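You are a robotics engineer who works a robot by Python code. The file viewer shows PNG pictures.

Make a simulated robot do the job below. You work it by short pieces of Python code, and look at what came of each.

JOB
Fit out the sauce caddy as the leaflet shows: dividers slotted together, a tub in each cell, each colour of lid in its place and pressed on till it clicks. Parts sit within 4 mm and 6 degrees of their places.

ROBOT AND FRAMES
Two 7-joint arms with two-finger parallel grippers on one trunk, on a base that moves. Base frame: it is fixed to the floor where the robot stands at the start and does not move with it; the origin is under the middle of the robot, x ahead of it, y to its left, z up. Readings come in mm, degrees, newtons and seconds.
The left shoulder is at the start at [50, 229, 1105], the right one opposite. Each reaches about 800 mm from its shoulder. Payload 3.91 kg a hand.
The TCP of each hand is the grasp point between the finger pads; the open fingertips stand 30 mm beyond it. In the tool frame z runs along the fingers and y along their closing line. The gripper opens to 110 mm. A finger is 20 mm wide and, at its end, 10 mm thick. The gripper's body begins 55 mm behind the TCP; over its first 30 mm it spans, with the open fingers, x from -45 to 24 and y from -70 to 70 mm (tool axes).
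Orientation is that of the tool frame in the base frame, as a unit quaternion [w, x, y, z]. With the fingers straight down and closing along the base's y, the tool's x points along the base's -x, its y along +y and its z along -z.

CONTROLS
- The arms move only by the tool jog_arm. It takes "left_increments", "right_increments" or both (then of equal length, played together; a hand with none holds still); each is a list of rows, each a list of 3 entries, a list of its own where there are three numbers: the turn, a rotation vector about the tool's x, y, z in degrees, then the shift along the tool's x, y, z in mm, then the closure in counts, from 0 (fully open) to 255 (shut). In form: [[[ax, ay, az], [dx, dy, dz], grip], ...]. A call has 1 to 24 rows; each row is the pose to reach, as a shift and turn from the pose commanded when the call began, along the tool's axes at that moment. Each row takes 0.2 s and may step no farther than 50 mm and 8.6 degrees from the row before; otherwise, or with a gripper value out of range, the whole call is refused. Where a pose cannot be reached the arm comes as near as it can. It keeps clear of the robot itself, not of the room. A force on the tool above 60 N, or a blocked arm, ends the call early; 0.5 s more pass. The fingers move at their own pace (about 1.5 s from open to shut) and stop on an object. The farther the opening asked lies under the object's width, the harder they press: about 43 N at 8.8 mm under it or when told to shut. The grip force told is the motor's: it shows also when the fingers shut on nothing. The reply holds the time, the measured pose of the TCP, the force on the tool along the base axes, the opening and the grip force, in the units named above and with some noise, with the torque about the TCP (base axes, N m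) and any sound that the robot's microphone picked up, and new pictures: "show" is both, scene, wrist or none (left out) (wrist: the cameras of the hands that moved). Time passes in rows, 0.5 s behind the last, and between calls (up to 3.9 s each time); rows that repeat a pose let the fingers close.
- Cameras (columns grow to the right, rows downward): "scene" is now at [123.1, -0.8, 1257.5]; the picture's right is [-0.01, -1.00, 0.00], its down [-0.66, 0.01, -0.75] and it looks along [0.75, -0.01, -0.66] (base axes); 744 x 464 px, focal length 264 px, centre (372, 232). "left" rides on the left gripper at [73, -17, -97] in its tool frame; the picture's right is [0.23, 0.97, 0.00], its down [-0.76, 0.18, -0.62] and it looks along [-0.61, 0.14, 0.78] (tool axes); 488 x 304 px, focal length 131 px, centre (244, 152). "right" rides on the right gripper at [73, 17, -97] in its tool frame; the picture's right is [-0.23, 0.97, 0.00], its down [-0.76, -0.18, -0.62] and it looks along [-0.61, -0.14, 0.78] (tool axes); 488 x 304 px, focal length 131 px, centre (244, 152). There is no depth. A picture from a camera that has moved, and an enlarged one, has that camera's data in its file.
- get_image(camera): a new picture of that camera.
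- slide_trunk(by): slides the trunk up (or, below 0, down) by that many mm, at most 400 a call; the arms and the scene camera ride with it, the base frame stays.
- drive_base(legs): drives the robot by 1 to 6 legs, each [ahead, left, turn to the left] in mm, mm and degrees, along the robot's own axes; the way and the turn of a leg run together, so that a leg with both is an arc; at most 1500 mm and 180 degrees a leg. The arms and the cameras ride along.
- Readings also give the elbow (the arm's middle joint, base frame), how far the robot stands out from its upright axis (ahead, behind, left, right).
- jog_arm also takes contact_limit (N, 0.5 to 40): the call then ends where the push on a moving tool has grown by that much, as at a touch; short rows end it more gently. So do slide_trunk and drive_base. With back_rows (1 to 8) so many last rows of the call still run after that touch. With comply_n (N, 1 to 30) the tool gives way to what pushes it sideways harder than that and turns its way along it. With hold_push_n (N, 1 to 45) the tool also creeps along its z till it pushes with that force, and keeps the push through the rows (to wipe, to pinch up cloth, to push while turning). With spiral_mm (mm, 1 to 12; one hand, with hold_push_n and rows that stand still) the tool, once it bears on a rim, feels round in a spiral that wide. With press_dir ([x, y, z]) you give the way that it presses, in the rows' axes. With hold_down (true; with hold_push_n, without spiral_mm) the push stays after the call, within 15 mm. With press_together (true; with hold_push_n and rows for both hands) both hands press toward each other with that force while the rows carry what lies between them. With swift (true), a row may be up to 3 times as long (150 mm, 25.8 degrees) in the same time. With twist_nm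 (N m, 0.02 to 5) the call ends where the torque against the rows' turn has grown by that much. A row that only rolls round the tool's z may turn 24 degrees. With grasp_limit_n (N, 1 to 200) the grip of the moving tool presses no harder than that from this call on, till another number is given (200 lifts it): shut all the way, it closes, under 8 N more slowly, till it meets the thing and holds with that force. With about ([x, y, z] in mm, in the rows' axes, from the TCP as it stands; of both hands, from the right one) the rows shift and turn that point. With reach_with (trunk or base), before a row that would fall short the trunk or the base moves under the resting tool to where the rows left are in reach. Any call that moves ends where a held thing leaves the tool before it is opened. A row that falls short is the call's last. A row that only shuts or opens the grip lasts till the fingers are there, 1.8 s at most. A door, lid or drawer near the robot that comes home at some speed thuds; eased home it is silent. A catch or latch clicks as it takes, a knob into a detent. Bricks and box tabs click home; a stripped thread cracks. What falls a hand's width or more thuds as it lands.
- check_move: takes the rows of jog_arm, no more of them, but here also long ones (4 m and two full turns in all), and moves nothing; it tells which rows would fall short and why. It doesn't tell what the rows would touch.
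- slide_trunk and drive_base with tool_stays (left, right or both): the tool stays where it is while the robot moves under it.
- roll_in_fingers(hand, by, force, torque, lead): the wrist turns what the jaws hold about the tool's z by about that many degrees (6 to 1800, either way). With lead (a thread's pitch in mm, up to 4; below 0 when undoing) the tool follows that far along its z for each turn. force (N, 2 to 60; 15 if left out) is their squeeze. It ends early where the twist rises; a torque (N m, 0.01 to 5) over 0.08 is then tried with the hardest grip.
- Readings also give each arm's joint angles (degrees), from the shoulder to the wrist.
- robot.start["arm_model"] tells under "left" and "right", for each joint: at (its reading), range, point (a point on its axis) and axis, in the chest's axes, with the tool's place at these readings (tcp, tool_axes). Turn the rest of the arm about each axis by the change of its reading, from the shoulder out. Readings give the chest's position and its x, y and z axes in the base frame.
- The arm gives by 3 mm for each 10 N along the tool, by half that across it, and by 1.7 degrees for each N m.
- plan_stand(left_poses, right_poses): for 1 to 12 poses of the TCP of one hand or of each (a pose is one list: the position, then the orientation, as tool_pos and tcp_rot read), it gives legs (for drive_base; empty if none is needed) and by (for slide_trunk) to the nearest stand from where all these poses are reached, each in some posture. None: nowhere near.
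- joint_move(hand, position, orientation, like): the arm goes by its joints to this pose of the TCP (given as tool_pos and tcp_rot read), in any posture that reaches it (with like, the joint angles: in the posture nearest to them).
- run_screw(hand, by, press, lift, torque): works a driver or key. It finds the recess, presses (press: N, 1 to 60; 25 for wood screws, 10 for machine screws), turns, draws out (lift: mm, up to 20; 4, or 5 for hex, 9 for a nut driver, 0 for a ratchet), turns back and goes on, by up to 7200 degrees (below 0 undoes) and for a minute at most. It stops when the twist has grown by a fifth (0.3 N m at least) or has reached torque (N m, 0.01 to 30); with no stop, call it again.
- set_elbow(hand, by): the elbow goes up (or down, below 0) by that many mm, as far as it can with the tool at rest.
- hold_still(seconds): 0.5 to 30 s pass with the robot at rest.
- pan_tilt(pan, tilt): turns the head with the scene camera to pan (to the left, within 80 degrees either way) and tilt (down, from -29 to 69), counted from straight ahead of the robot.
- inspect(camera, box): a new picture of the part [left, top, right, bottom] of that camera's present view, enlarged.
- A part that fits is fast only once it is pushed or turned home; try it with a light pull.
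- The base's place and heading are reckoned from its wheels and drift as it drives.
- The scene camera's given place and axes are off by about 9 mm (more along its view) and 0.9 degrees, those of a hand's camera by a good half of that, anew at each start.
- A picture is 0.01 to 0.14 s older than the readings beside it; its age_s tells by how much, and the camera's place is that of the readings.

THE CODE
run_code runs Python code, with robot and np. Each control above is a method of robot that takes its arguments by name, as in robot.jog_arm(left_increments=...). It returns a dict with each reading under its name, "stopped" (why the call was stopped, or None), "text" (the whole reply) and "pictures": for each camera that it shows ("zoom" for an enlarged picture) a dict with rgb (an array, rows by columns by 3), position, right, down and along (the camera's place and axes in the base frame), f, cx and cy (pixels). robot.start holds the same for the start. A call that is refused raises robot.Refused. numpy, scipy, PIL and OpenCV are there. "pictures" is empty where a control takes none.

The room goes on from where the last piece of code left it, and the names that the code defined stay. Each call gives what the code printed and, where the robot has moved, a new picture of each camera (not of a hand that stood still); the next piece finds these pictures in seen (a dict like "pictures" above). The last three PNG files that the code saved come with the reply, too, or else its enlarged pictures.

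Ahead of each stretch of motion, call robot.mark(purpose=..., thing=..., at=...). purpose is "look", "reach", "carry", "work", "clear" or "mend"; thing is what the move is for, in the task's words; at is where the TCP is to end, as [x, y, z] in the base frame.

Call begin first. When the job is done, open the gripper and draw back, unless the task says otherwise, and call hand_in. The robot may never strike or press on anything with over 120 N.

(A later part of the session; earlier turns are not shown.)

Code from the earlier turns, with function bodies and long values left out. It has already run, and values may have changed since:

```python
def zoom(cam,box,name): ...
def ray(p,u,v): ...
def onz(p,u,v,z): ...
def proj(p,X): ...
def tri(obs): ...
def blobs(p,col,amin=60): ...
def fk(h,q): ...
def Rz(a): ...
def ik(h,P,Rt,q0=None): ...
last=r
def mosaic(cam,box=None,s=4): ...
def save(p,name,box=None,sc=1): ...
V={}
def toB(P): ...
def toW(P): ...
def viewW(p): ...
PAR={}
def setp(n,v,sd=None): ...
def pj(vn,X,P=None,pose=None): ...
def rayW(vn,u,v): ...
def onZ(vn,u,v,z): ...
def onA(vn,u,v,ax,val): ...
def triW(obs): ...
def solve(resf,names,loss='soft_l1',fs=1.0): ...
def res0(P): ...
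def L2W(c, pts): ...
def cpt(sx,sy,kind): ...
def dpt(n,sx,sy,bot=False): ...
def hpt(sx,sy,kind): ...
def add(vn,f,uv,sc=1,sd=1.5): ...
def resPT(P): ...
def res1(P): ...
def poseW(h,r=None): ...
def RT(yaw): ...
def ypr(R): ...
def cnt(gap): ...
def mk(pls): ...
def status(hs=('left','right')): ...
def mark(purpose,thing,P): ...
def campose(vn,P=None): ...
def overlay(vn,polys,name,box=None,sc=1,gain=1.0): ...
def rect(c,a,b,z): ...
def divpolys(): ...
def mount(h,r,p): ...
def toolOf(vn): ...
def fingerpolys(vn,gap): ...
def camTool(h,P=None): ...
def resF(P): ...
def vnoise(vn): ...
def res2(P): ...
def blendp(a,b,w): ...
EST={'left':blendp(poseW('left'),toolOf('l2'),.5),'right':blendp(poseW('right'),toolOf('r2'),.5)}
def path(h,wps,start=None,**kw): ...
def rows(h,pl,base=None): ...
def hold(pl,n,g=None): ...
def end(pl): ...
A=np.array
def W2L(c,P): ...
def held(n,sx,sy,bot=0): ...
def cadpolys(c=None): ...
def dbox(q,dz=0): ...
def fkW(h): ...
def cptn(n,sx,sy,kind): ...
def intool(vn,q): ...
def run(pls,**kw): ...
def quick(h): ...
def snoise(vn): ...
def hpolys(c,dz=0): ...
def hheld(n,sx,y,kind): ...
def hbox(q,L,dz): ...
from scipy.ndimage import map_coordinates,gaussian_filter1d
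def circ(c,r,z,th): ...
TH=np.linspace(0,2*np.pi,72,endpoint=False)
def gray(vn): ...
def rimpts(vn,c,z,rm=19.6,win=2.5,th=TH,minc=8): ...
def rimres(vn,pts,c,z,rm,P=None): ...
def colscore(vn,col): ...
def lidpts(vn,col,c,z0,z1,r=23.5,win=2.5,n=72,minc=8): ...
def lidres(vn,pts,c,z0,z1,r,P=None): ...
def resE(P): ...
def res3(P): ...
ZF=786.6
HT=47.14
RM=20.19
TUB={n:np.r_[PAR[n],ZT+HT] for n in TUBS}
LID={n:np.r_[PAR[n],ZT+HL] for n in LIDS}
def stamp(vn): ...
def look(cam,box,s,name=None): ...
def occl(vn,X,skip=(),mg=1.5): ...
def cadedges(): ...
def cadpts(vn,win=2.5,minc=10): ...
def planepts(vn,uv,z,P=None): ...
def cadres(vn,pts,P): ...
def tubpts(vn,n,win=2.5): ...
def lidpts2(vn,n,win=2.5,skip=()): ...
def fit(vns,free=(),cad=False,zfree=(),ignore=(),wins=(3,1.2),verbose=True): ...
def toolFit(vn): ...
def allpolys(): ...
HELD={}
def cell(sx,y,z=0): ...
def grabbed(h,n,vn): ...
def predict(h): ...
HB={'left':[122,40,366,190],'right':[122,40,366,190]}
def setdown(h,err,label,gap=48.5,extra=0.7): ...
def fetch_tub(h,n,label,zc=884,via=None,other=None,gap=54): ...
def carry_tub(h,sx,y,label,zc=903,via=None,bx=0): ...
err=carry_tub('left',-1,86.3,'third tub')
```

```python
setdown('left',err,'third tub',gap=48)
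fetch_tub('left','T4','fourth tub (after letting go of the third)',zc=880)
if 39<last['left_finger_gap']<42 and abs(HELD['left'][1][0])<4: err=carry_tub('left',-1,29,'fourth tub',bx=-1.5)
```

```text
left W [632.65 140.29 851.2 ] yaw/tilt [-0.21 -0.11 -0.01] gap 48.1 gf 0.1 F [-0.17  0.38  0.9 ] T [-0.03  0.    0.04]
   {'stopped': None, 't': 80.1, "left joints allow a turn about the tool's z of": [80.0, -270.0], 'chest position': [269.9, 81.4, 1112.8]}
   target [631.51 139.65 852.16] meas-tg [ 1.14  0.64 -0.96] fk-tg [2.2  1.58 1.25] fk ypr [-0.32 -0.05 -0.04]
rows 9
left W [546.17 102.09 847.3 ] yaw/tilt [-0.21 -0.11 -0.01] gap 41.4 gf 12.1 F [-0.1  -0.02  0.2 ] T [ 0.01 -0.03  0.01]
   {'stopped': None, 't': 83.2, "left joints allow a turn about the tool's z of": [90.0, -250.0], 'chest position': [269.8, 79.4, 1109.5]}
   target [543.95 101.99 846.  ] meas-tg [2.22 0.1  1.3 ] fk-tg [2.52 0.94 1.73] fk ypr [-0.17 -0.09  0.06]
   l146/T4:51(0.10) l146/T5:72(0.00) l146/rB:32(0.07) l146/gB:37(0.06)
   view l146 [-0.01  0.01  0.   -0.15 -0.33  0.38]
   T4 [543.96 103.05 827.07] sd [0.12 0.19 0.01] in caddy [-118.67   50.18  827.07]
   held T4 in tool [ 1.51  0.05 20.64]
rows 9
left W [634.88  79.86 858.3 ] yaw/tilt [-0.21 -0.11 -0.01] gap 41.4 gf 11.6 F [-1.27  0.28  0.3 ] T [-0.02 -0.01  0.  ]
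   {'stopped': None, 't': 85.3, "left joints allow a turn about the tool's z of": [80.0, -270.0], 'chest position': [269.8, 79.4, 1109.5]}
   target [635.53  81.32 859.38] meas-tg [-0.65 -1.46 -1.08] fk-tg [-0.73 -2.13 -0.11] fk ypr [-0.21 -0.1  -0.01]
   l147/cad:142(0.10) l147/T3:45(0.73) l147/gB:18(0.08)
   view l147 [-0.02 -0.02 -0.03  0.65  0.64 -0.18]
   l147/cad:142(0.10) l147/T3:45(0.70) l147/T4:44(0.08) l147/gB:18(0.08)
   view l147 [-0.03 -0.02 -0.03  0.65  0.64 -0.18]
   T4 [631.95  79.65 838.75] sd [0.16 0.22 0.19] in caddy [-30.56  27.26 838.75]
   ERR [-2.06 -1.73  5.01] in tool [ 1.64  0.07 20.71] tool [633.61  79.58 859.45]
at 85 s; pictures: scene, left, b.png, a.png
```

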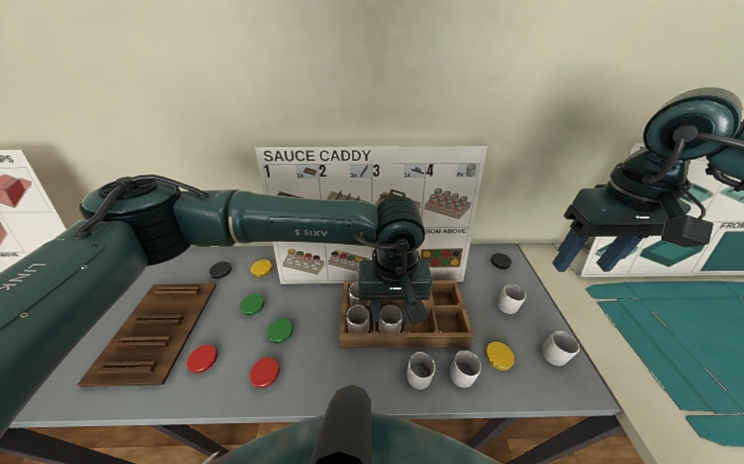

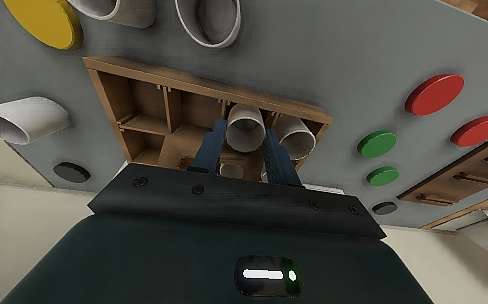

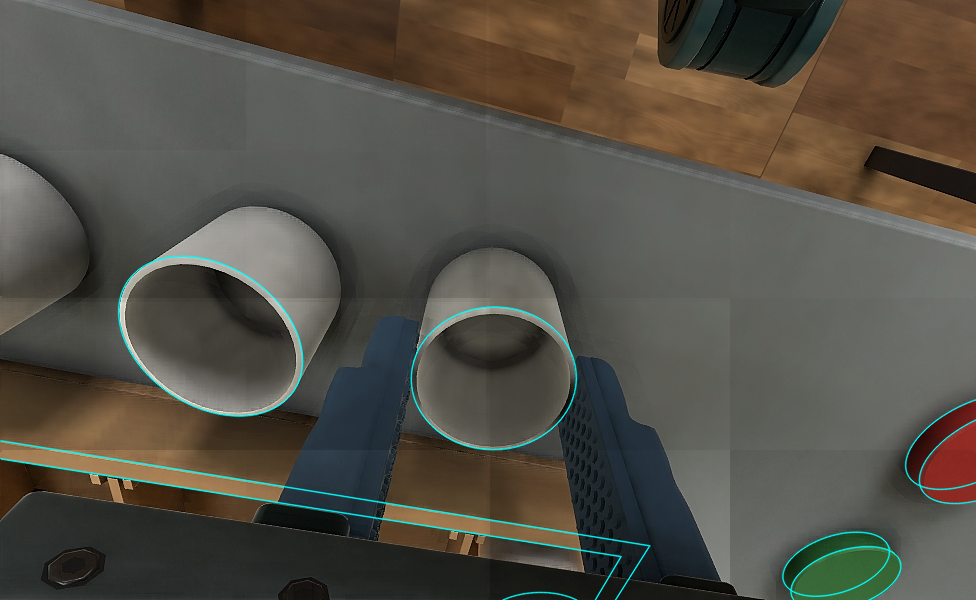

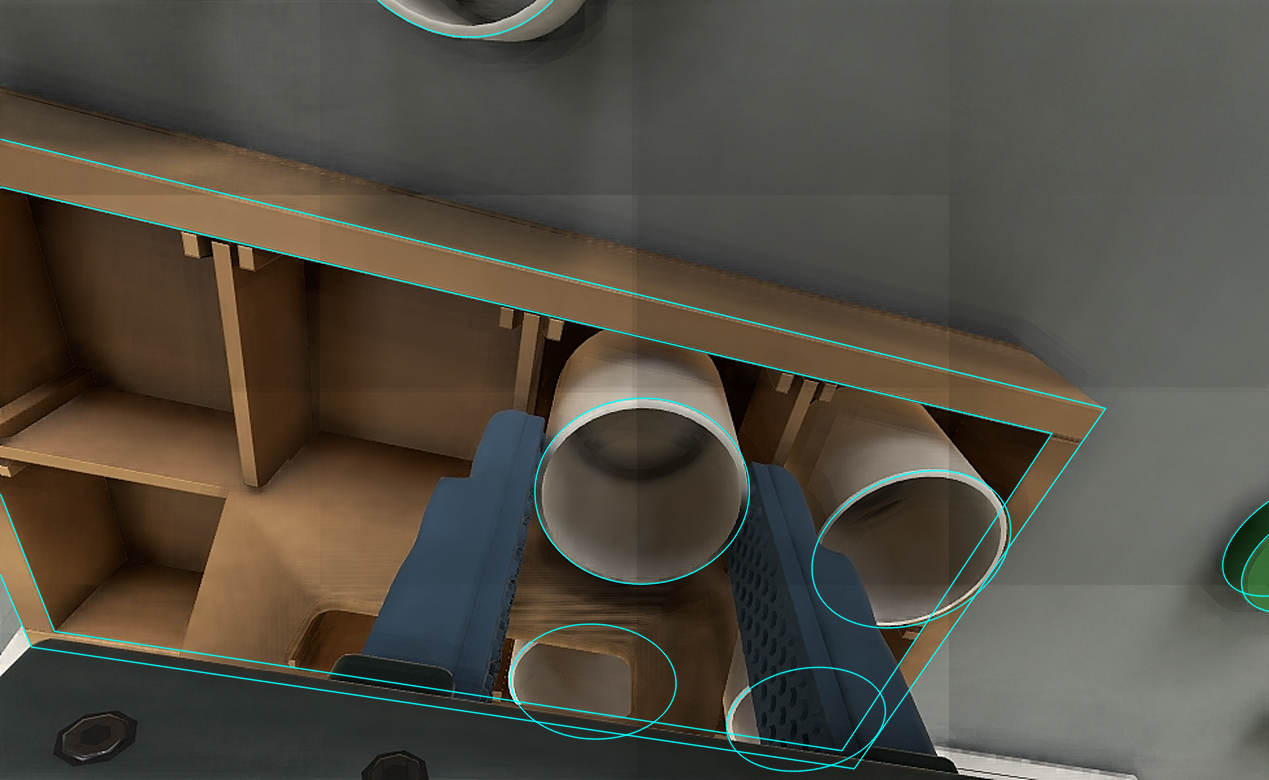

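```python
def setdown(h,err,label,gap=48,extra=0.3,k=.55):
    p0,Rc=EST[h];tg=p0-A([err[0]*k,err[1]*k,err[2]+extra])
    mark('carry',label,tg)
    pl=path(h,[(tg,Rc,3)],ease=.5);pl=hold(hold(pl,1),1,cnt(gap))
    n,o=HELD.pop(h)
    run({h:pl});P,R=blendp(poseW(h),fkW(h),.3);TUB[n]=P+R@o;TUB[n][2]=ZF+HT
setdown('left',err,'fourth tub')
p0,Rc=EST['left']
wl=np.r_[LID['rB'][:2],850]
plL=path('left',[(p0+[0,0,34],Rc,24),(wl+[0,-10,36],RT(0),38),(wl,RT(0),18)],blend=[12,25],grip=cnt(62),gat=.3)
fetch_tub('right','T8','fifth tub (left hand goes on to the red lid)',zc=900,other={'left':plL})
```

```text
left W [634.7   80.84 854.5 ] yaw/tilt [-0.21 -0.11 -0.01] gap 48.4 gf 0.0 F [-0.21 -0.54  0.5 ] T [ 0.01 -0.01 -0.01]
   {'stopped': None, 't': 86.6, "left joints allow a turn about the tool's z of": [80.0, -270.0], 'chest position': [269.8, 79.4, 1109.5]}
   target [636.44  81.76 853.7 ] meas-tg [-1.73 -0.92  0.8 ] fk-tg [-1.07 -0.5   0.89] fk ypr [-0.29 -0.15  0.02]
rows 9
right W [ 685.83 -172.22  844.8 ] yaw/tilt [ 0.02  0.12 -0.1 ] gap 40.5 gf 8.0 F [0.48 1.3  0.7 ] T [-0.02 -0.04  0.  ]
left W [555.73 303.   849.6 ] yaw/tilt [-0.33 -0.01  0.11] gap 62.3 gf 0.0 F [-0.21 -0.54  0.8 ] T [-0.01 -0.03  0.  ]
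   {'stopped': None, 't': 89.3, "left joints allow a turn about the tool's z of": [70.0, -270.0], "right joints allow a turn about the tool's z of": [300.0, -30.0], 'chest position': [270.2, 81.3, 1109.7]}
   target [ 686.76 -175.08  846.  ] meas-tg [-0.93  2.86 -1.2 ] fk-tg [-0.48  2.67 -1.04] fk ypr [-0.1   0.06 -0.08]
   target [556.61 300.67 850.  ] meas-tg [-0.88  2.33 -0.4 ] fk-tg [-0.24  3.74 -0.51] fk ypr [-0.26  0.05 -0.07]
   r148/cad:79(0.09) r148/T7:16(0.36) r148/T8:32(0.30)
   view r148 [ 0.06 -0.03 -0.02 -0.24 -0.43 -0.26]
   T8 [ 685.15 -172.87  827.07] sd [0.29 0.28 0.01] in caddy [  24.01 -224.98  827.07]
   held T8 in tool [ 0.86 -0.01 17.93]
at 89 s; pictures: scene, right, left, b.png
```

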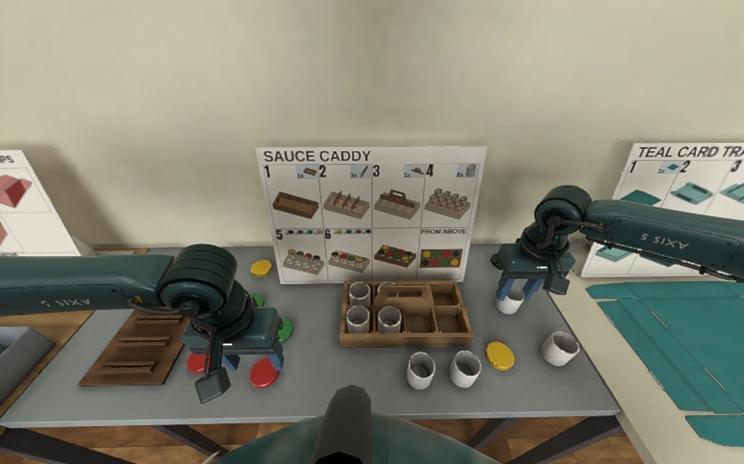

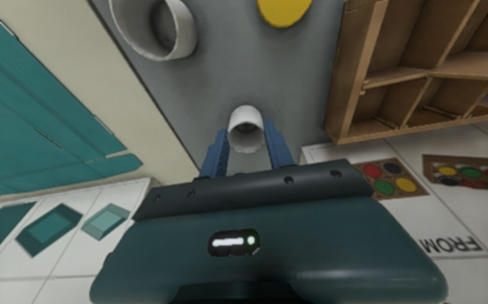

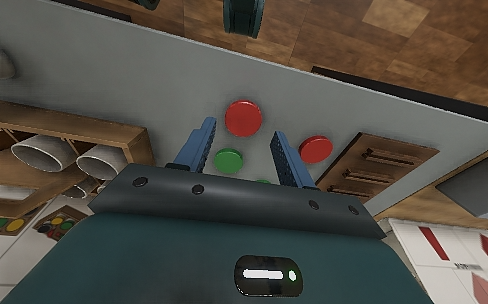

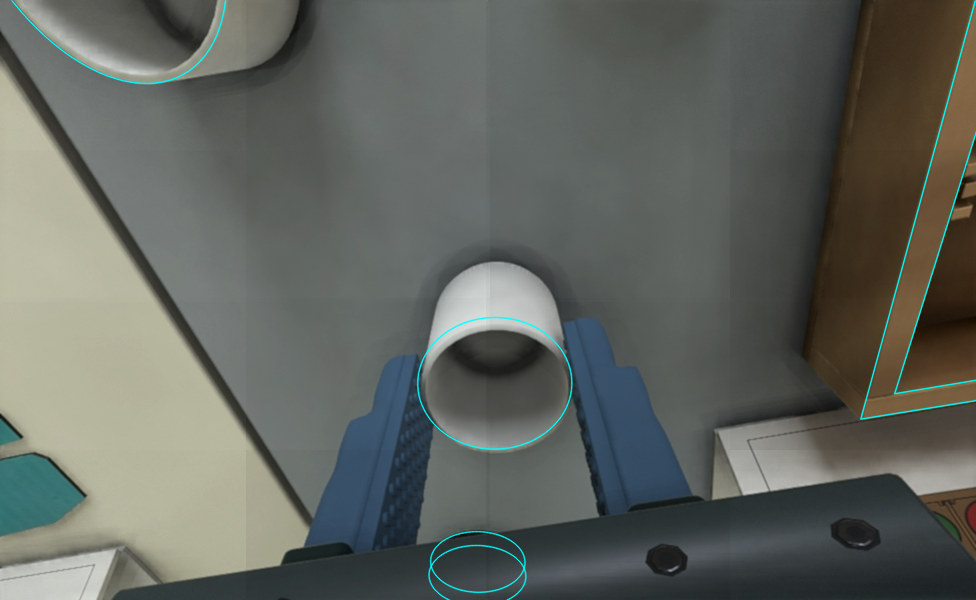

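```python
def rimpts_e(vn,c,z,win,th,minc=8):
    g=gray(vn);H,W=g.shape;out=[];R,tc=campose(vn);ds=np.arange(-win-.6,win+.601,0.1)
    v=(tc-c)[:2];obl=np.linalg.norm(v)/(tc[2]-c[2]);v/=np.linalg.norm(v)
    for t in th:
        k=np.cos(t)*v[0]+np.sin(t)*v[1]
        if abs(k)<.15: continue
        r0,sg=(19.37,1) if k>0 else (21.0,-1)
        tt=t+np.array([-.02,0,.02]);P=np.stack([circ(c,r0+d,z,tt) for d in ds])
        if ((P-tc)@R[:,2]).min()<20: continue
        uv=pj(vn,P,pose=(R,tc))
        if uv.min()<3 or uv[...,0].max()>W-3 or uv[...,1].max()>H-3: continue
        pr=map_coordinates(g,[uv[...,1]-.5,uv[...,0]-.5],order=1).mean(1)
        sc=sg*(pr[8:]-pr[:-8]);i=int(np.argmax(sc))
        if sc[i]<minc or i in(0,len(sc)-1): continue
        out.append((t,*pj(vn,circ(c,RM+ds[i+4],z,A([t]))[0],pose=(R,tc)),sc[i]))
    return A(out).reshape(-1,4)
def tubpts(vn,n,win=2.5):
    c=TUB[n];th=TH[~occl(vn,circ(c,RM,c[2],TH),skip=(n,),mg=1.5)]
    return rimpts_e(vn,c,c[2],win,th) if V[vn]['cam']=='right' else rimpts(vn,c,c[2],RM,win,th)
vs=look('scene',[320,262,580,400],5)
fit(['r148',vs],free=['T8','T1','T2','T3','T4'],cad=True);grabbed('right','T8','r148')
overlay('r148',allpolys(),'a.png',None,1,1.2);overlay(vs,allpolys(),'b.png',None,1.2,1.1)
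```

```text
r148/cad:79(0.10) r148/T7:20(0.05) r148/T8:57(0.15) s149/cad:424(0.10) s149/T1:30(0.02) s149/T2:72(0.09) s149/T3:72(0.09) s149/T4:72(0.10) s149/T5:72(0.08) s149/T6:72(0.10) s149/T7:46(0.33) s149/T8:10(0.23) s149/yR:70(0.13)
   view r148 [ 0.04 -0.03 -0.06 -0.34 -0.28 -0.53]
   view s149 [-0.24  0.03 -0.08 -0.44 -1.6   1.19]
   T8 [ 686.94 -172.74  827.07] sd [0.17 0.2  0.01] in caddy [  25.39 -224.92  827.07]
   T1 [690.79  80.23 833.74] sd [0.19 0.19 0.01] in caddy [ 28.47  28.06 833.74]
   T2 [690.63 138.65 833.74] sd [0.19 0.16 0.01] in caddy [ 28.13  86.48 833.74]
   T3 [634.89 140.01 833.74] sd [0.17 0.14 0.01] in caddy [-27.61  87.68 833.74]
   T4 [632.27  81.37 833.74] sd [0.15 0.13 0.01] in caddy [-30.05  29.02 833.74]
   CAD [662.23  52.25  -0.17] [0.1  0.11 0.05]
   held T8 in tool [-0.96  0.23 18.27]
at 89 s; pictures: a.png, b.png
```

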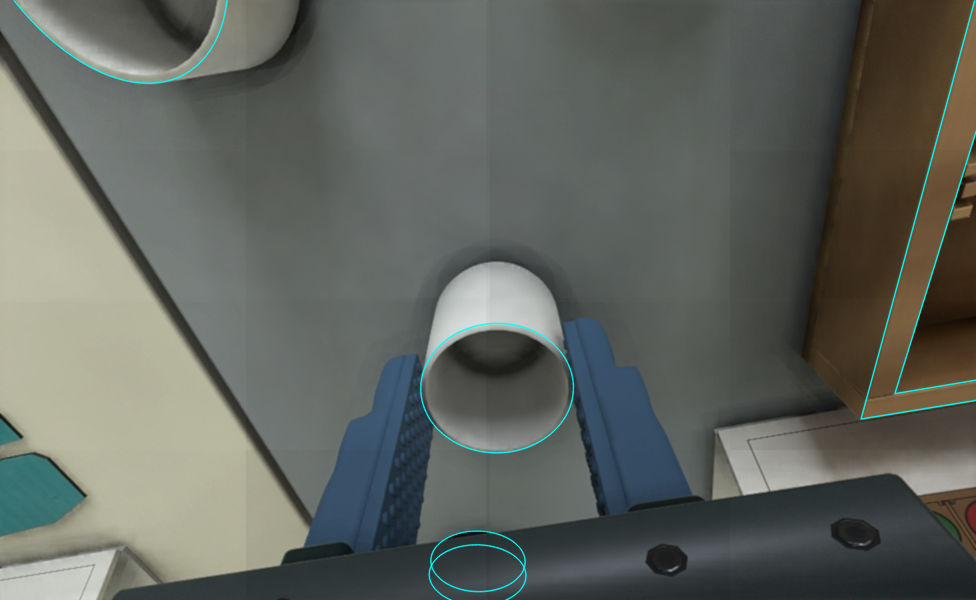

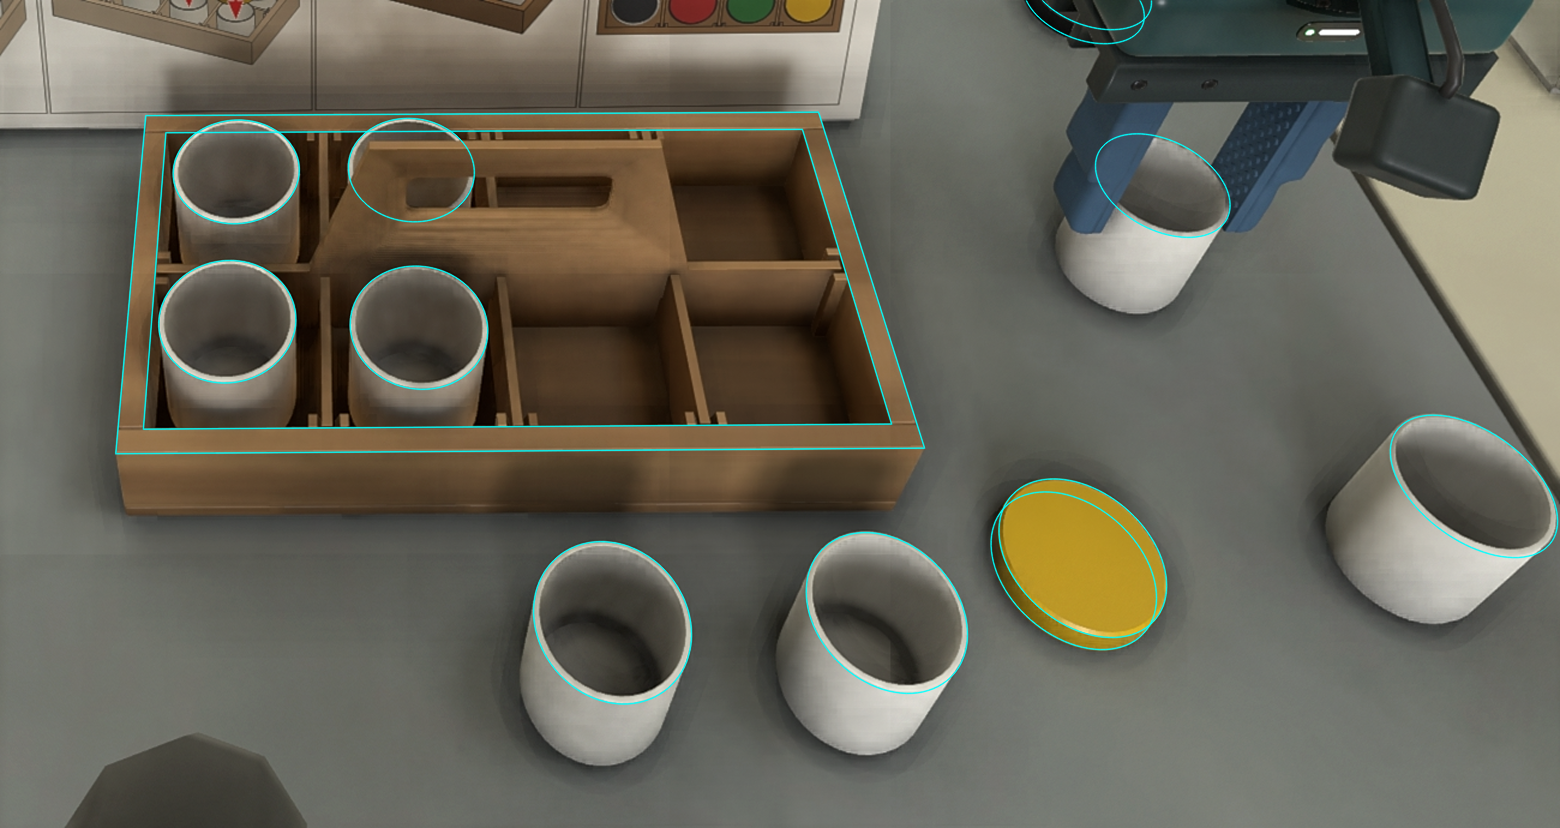

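```python
HB['right']=[122,40,400,190]
err=carry_tub('right',1,-29.3,'fifth tub',via=(693,-60),bx=1.5)
```

```text
rows 12
right W [690.37  21.41 858.8 ] yaw/tilt [-0.1   0.12 -0.1 ] gap 40.4 gf 11.5 F [ 0.62  0.52 -0.7 ] T [0.04 0.01 0.  ]
   {'stopped': None, 't': 92.0, "right joints allow a turn about the tool's z of": [280.0, -60.0], 'chest position': [269.5, 79.5, 1105.8]}
   target [689.68  22.64 857.01] meas-tg [ 0.69 -1.23  1.79] fk-tg [ 1.56 -2.21  1.13] fk ypr [-0.15  0.13 -0.06]
   r150/cad:175(0.12) r150/T1:20(0.07) r150/T2:52(0.22) r150/T3:26(0.10) r150/T4:45(0.09)
   view r150 [ 0.03  0.03  0.    0.15 -1.18  0.1 ]
   r150/cad:175(0.11) r150/T1:20(0.10) r150/T2:52(0.21) r150/T3:26(0.09) r150/T4:45(0.10) r150/T8:32(0.01)
   view r150 [ 0.03  0.03 -0.01  0.14 -1.18  0.11]
   T8 [691.46  21.76 841.25] sd [0.23 0.18 0.2 ] in caddy [ 29.32 -30.4  841.25]
   ERR [ 0.81 -1.1   7.51] in tool [-1.1   0.26 18.28] tool [690.31  21.54 859.52]
at 92 s; pictures: scene, right, a.png
```

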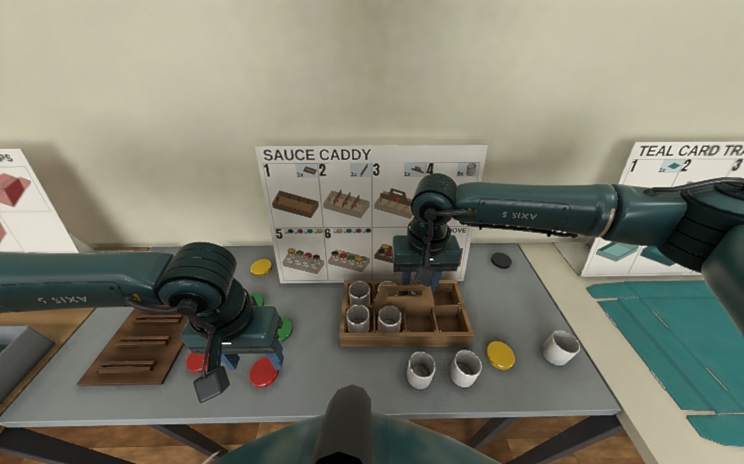

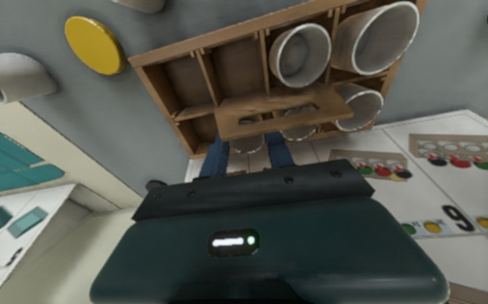

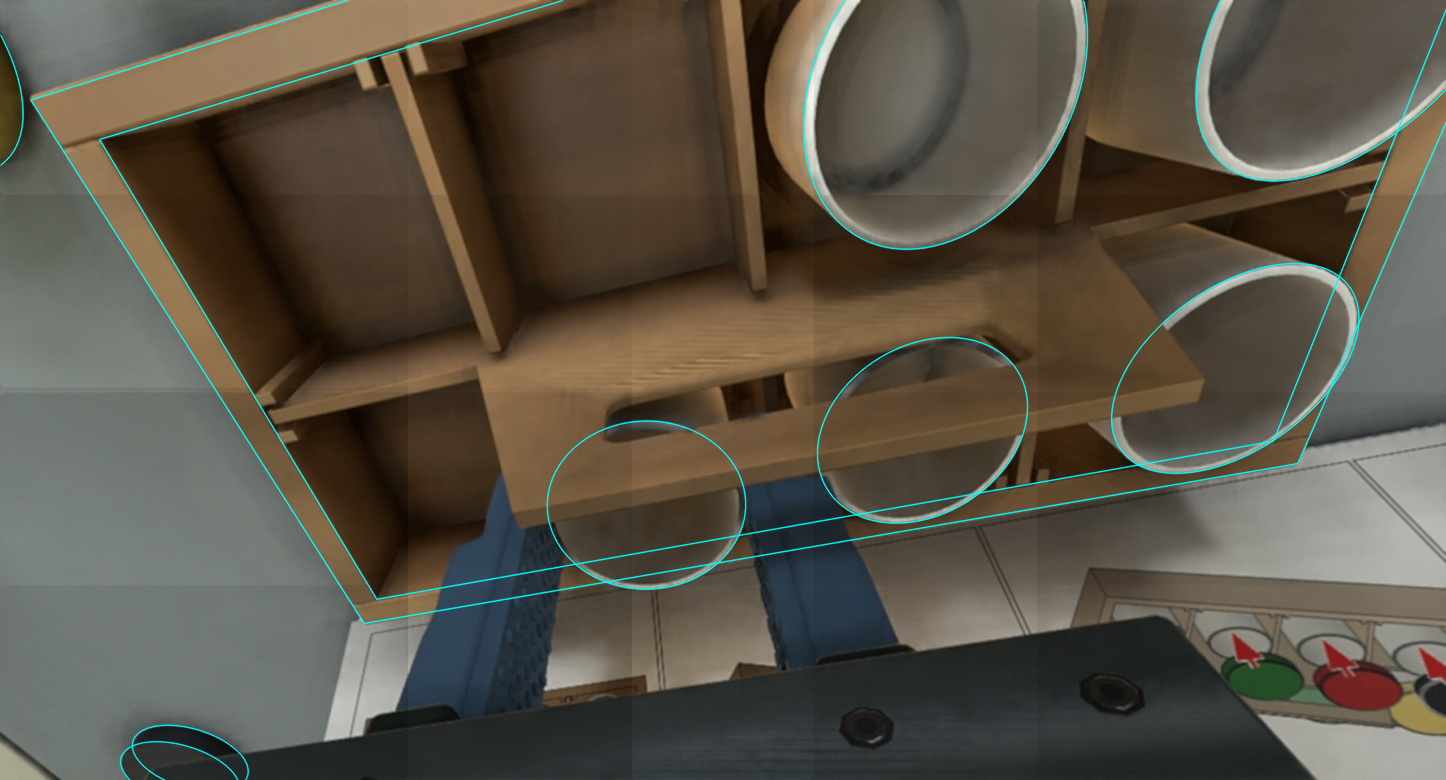

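```python
setdown('right',err,'fifth tub',gap=47.5)
fetch_tub('right','T7','sixth tub (after letting go of the fifth)',via=(690,-62))
if 39<last['right_finger_gap']<42 and abs(HELD['right'][1][0])<4: err=carry_tub('right',1,-86.3,'sixth tub')
```

```text
right W [688.43  21.47 850.8 ] yaw/tilt [ 0.02  0.02 -0.23] gap 47.0 gf 0.0 F [-0.19  1.08  0.2 ] T [-0.06 -0.01 -0.01]
   {'stopped': None, 't': 93.5, "right joints allow a turn about the tool's z of": [280.0, -60.0], 'chest position': [269.5, 79.5, 1105.9]}
   target [689.48  22.81 849.83] meas-tg [-1.05 -1.34  0.97] fk-tg [ 0.36 -2.14  0.27] fk ypr [ 0.    0.13 -0.11]
rows 14
right W [ 582.29 -220.23  846.7 ] yaw/tilt [0.02 0.   0.  ] gap 40.5 gf 11.7 F [ 0.03 -0.2  -0.5 ] T [-0.01 -0.01  0.02]
   {'stopped': None, 't': 98.0, "right joints allow a turn about the tool's z of": [300.0, -30.0], 'chest position': [269.9, 80.3, 1108.3]}
   target [ 582.66 -218.6   846.  ] meas-tg [-0.37 -1.63  0.7 ] fk-tg [ 0.51 -0.82  0.34] fk ypr [-0.03 -0.1   0.05]
   r151/cad:46(0.16) r151/T7:57(0.10) r151/yR:72(0.18)
   view r151 [-0.09  0.01  0.01 -0.47  1.29 -0.61]
   T7 [ 582.89 -219.03  827.07] sd [0.22 0.25 0.01] in caddy [ -78.52 -271.52  827.07]
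   held T7 in tool [ 0.22  0.32 19.84]
rows 13
right W [690.03 -34.81 859.3 ] yaw/tilt [0.02 0.   0.  ] gap 40.5 gf 12.1 F [ 0.01 -0.61 -0.5 ] T [0.03 0.01 0.03]
   {'stopped': None, 't': 100.9, "right joints allow a turn about the tool's z of": [290.0, -50.0], 'chest position': [270.2, 80.3, 1108.6]}
   target [690.7  -34.45 858.58] meas-tg [-0.67 -0.36  0.72] fk-tg [-0.15  0.42  0.18] fk ypr [-0.    0.07  0.05]
   r152/cad:114(0.12) r152/T1:25(0.13) r152/T4:28(0.09) r152/T8:22(0.15) r152/yR:26(0.10)
   view r152 [ 0.04  0.07 -0.14 -0.01  0.6  -1.62]
   r152/cad:115(0.10) r152/T1:25(0.13) r152/T4:28(0.09) r152/T7:59(0.08) r152/T8:22(0.19) r152/yR:26(0.09)
   view r152 [ 0.04  0.07 -0.14  0.    0.59 -1.63]
   T7 [688.98 -33.81 839.63] sd [0.17 0.14 0.18] in caddy [ 27.01 -85.98 839.63]
   ERR [-1.49  0.32  5.89] in tool [ 0.07  0.27 19.87] tool [689.08 -34.1  859.5 ]
at 101 s; pictures: scene, right, b.png, a.png
```

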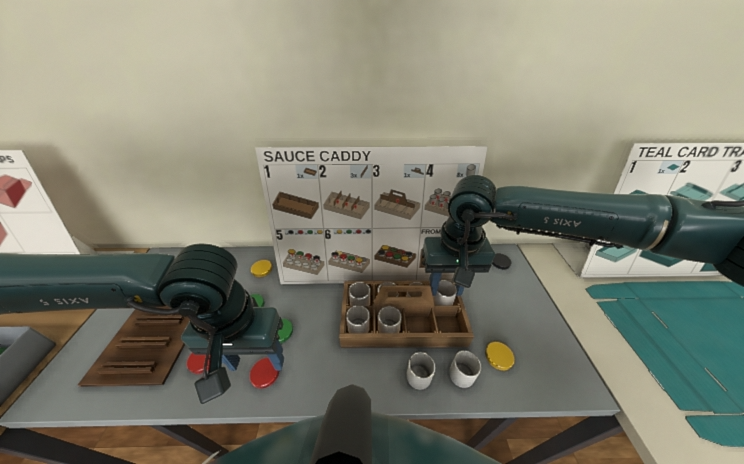

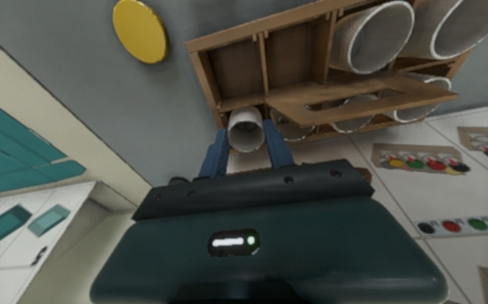

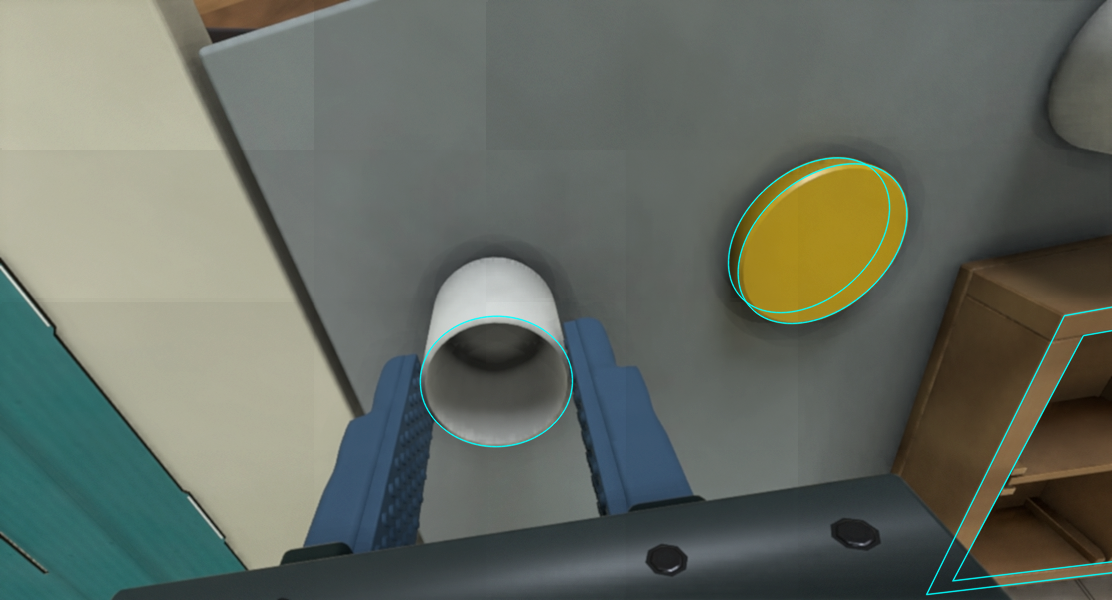

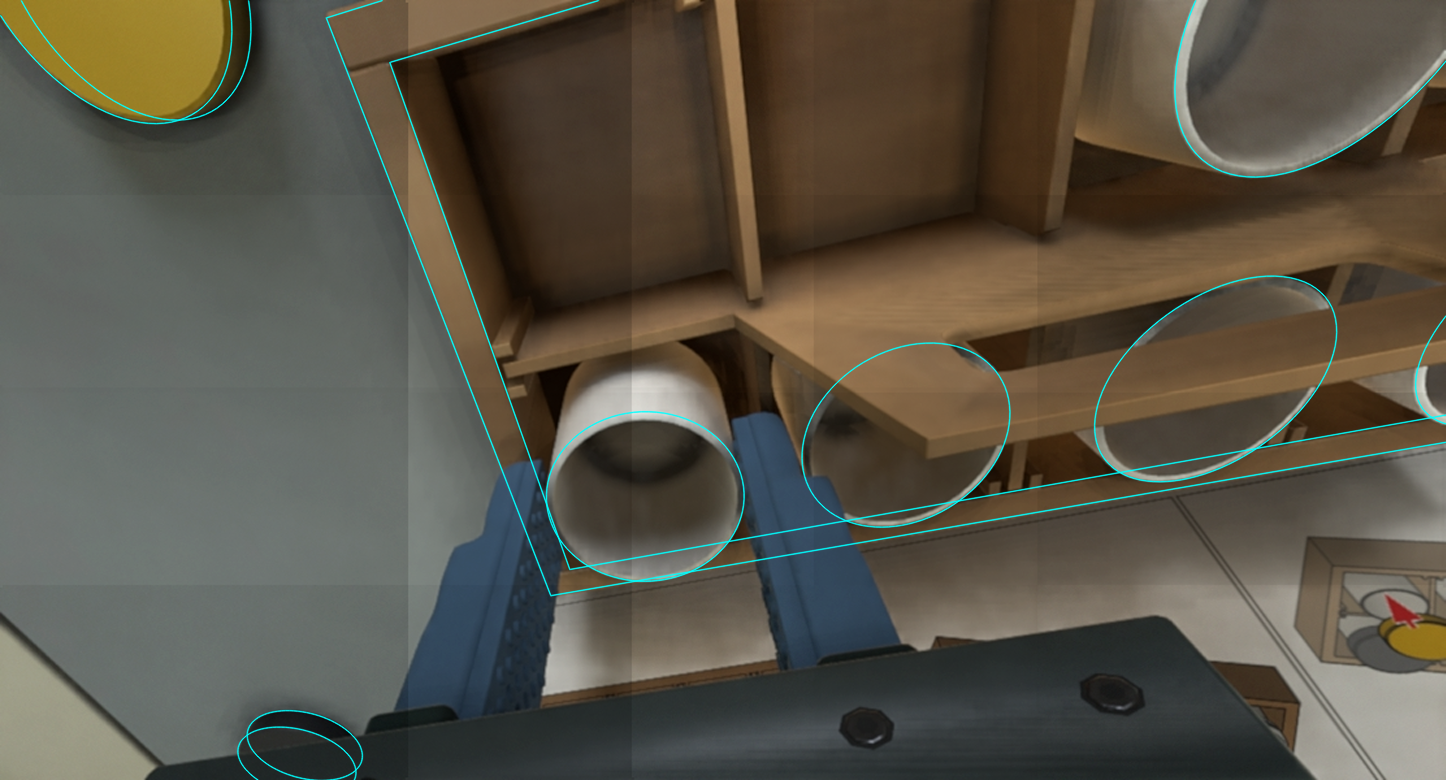

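```python
setdown('right',err+[0,.5,0],'sixth tub',gap=46.5)
fetch_tub('right','T5','seventh tub (after letting go of the sixth)',via=(662,-72))
if 39<last['right_finger_gap']<42 and abs(HELD['right'][1][0])<4: err=carry_tub('right',-1,-29.0,'seventh tub',bx=-1.5)
```

```text
right W [690.37 -33.32 852.7 ] yaw/tilt [ 0.02 -0.12  0.1 ] gap 46.7 gf 0.0 F [-0.53  0.11  0.5 ] T [ 0.04 -0.   -0.01]
   {'stopped': None, 't': 102.0, "right joints allow a turn about the tool's z of": [290.0, -50.0], 'chest position': [270.3, 80.2, 1108.6]}
   target [691.28 -35.03 852.65] meas-tg [-0.91  1.7   0.05] fk-tg [ 0.46  0.58 -1.11] fk ypr [ 0.01 -0.02  0.06]
rows 12
right W [547.35  34.37 846.2 ] yaw/tilt [0.02 0.   0.  ] gap 40.4 gf 12.2 F [ 0.03 -0.2  -0.2 ] T [-0.02 -0.03 -0.01]
   {'stopped': None, 't': 105.8, "right joints allow a turn about the tool's z of": [260.0, -90.0], 'chest position': [269.8, 79.7, 1107.4]}
   target [547.73  34.4  846.  ] meas-tg [-0.39 -0.03  0.2 ] fk-tg [-0.2  -0.7   0.28] fk ypr [0.07 0.03 0.15]
   r153/T5:57(0.09) r153/T6:56(0.10) r153/yR:55(0.16)
   view r153 [ 0.01  0.02 -0.02  0.1  -0.81 -0.31]
   T5 [547.64  33.67 827.07] sd [0.18 0.24 0.01] in caddy [-114.53  -18.93  827.07]
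   held T5 in tool [-0.46  0.24 18.72]
rows 9
right W [636.03  22.08 856.3 ] yaw/tilt [-0.44 -0.01  0.11] gap 40.1 gf 11.4 F [-0.9  -0.06 -0.2 ] T [-0.02 -0.04  0.  ]
   {'stopped': None, 't': 107.9, "right joints allow a turn about the tool's z of": [270.0, -70.0], 'chest position': [270.2, 81.0, 1109.1]}
   target [633.18  23.1  857.46] meas-tg [ 2.84 -1.02 -1.16] fk-tg [ 3.97  0.62 -1.22] fk ypr [-0.44 -0.09  0.03]
   r154/cad:223(0.10) r154/T2:23(0.43) r154/T3:64(0.21) r154/T4:57(0.16) r154/T6:38(0.07) r154/yR:46(0.21)
   view r154 [-0.02  0.06 -0.03  0.38  0.23 -0.23]
   r154/cad:223(0.10) r154/T2:23(0.40) r154/T3:64(0.20) r154/T4:57(0.17) r154/T5:57(0.08) r154/T6:38(0.08) r154/yR:46(0.21)
   view r154 [-0.02  0.06 -0.04  0.4   0.22 -0.23]
   T5 [636.52  23.01 837.6 ] sd [0.16 0.15 0.19] in caddy [-25.62 -29.32 837.6 ]
   ERR [ 2.87 -0.33  3.86] in tool [-0.46  0.23 18.77] tool [636.1   22.79 856.37]
at 108 s; pictures: scene, right, b.png, a.png
```

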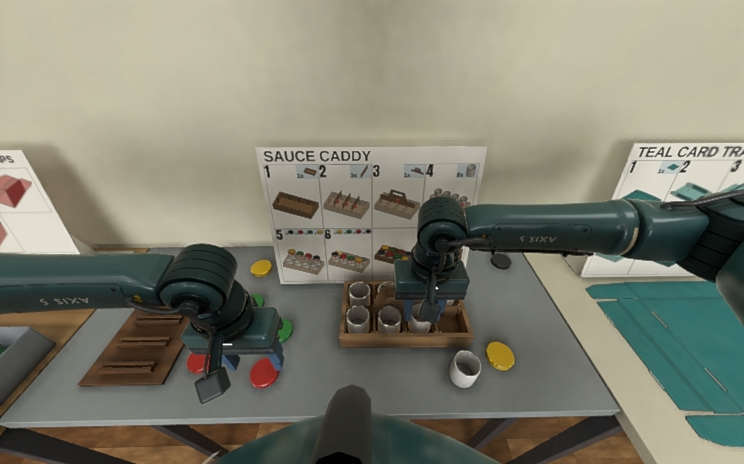

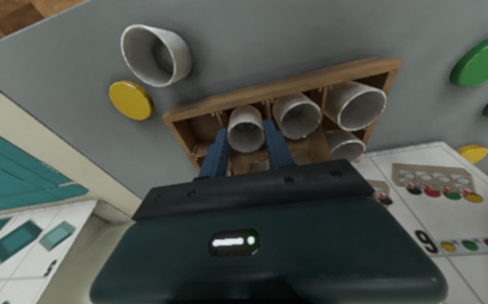

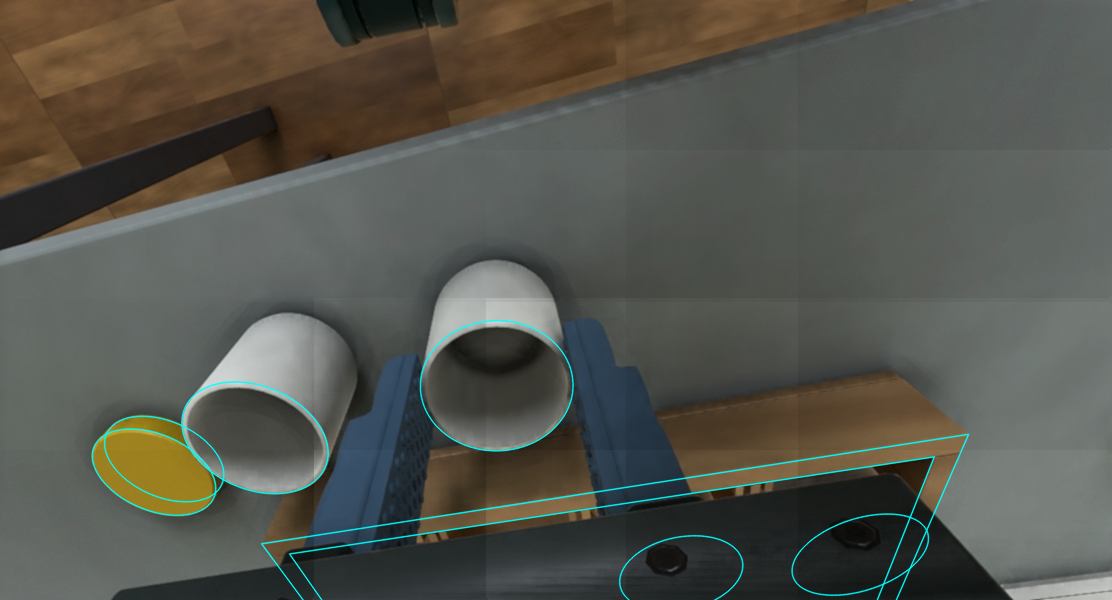

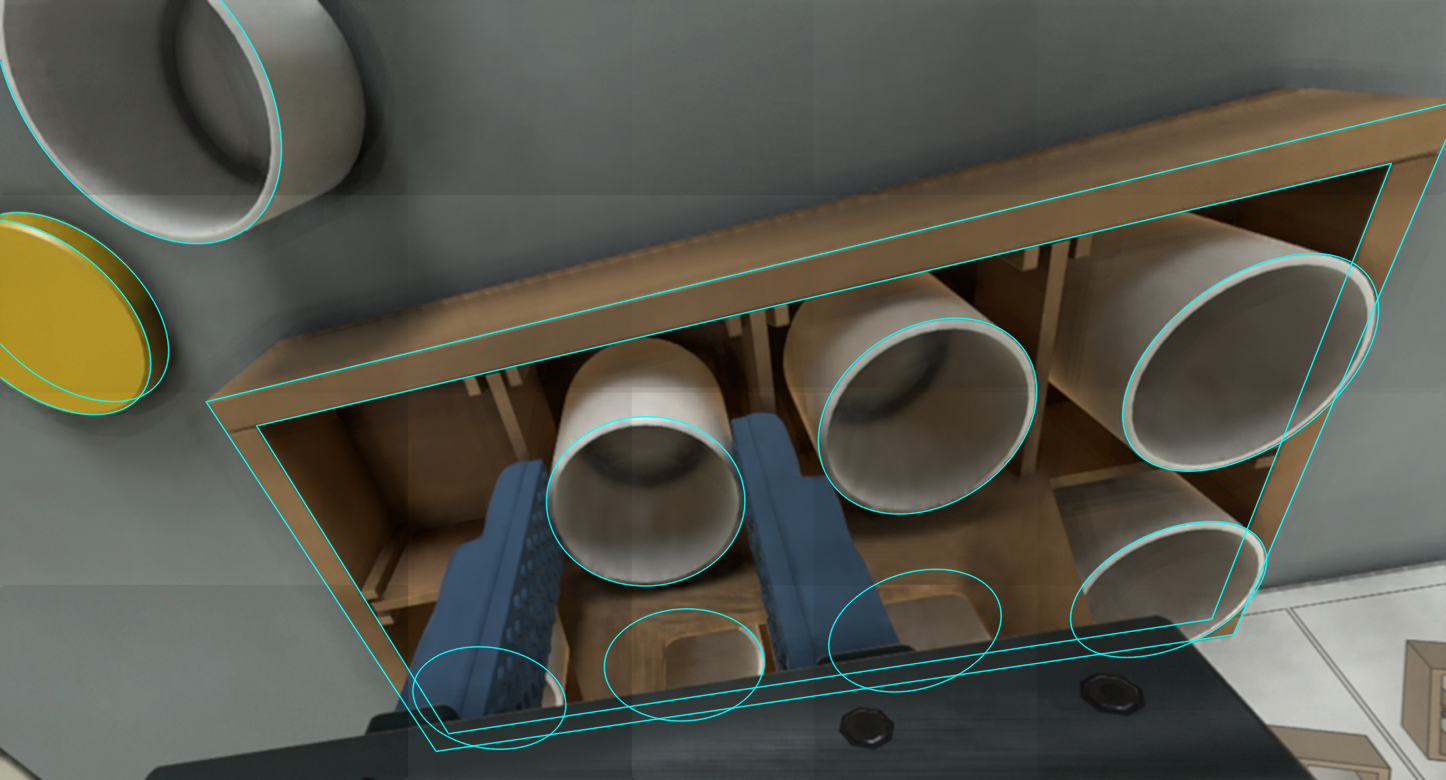

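```python
setdown('right',err,'seventh tub',gap=47.5,k=.8)
print(W2L(PAR['CAD'],TUB['T5']))
fetch_tub('right','T6','eighth tub (after letting go of the seventh)',zc=880)
if 39<last['right_finger_gap']<42 and abs(HELD['right'][1][0])<4: err=carry_tub('right',-1,-86.3,'eighth tub',bx=-1.5)
```

```text
right W [632.75  22.82 852.2 ] yaw/tilt [-0.44 -0.01  0.11] gap 47.3 gf 0.0 F [ 0.04 -0.81  0.8 ] T [-0.02  0.01  0.01]
   {'stopped': None, 't': 109.2, "right joints allow a turn about the tool's z of": [270.0, -70.0], 'chest position': [270.2, 81.0, 1109.1]}
   target [631.88  23.01 852.89] meas-tg [ 0.87 -0.18 -0.69] fk-tg [ 0.91  2.1  -0.69] fk ypr [-0.46 -0.18  0.08]
[-28.94 -28.56 833.74]
rows 9
right W [551.79 -39.18 846.  ] yaw/tilt [-0.1  -0.12  0.1 ] gap 41.1 gf 12.2 F [ 0.31  0.56 -0.2 ] T [-0.02 -0.    0.01]
   {'stopped': None, 't': 112.5, "right joints allow a turn about the tool's z of": [270.0, -80.0], 'chest position': [268.7, 80.6, 1107.3]}
   target [549.5  -40.02 846.  ] meas-tg [2.29 0.84 0.  ] fk-tg [1.06 0.68 0.27] fk ypr [-0.04 -0.09  0.1 ]
   r155/cad:17(0.12) r155/T3:8(0.10) r155/T6:59(0.09) r155/yR:45(0.12)
   view r155 [-0.02  0.01 -0.13 -0.27  0.05 -0.16]
   T6 [549.66 -39.83 827.07] sd [0.15 0.23 0.01] in caddy [-112.3   -92.42  827.07]
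   held T6 in tool [ 1.75  0.25 18.86]
rows 9
right W [632.56 -31.94 857.1 ] yaw/tilt [-0.21 -0.24  0.09] gap 40.8 gf 12.1 F [-0.1   0.59 -0.2 ] T [-0.02  0.02 -0.02]
   {'stopped': None, 't': 114.6, "right joints allow a turn about the tool's z of": [280.0, -60.0], 'chest position': [269.9, 80.1, 1110.9]}
   target [635.22 -34.21 857.6 ] meas-tg [-2.67  2.27 -0.5 ] fk-tg [-2.48  1.47  0.11] fk ypr [-0.01 -0.16  0.04]
   r156/cad:122(0.35) r156/T2:8(0.64) r156/T4:64(0.26) r156/T5:46(0.64) r156/T7:17(0.26) r156/yR:70(0.17)
   view r156 [ 0.01  0.06 -0.12  0.01 -0.01 -1.32]
   r156/cad:121(0.41) r156/T2:8(0.59) r156/T4:64(0.26) r156/T5:46(0.62) r156/T6:58(0.03) r156/T7:17(0.26) r156/yR:70(0.17)
   view r156 [ 0.    0.06 -0.12  0.01 -0.03 -1.34]
   T6 [630.59 -32.33 838.61] sd [0.16 0.15 0.18] in caddy [-31.39 -84.68 838.61]
   ERR [-2.88  1.63  4.87] in tool [ 1.7   0.23 18.9 ] tool [632.34 -32.57 857.51]
at 115 s; pictures: scene, right, b.png, a.png
```

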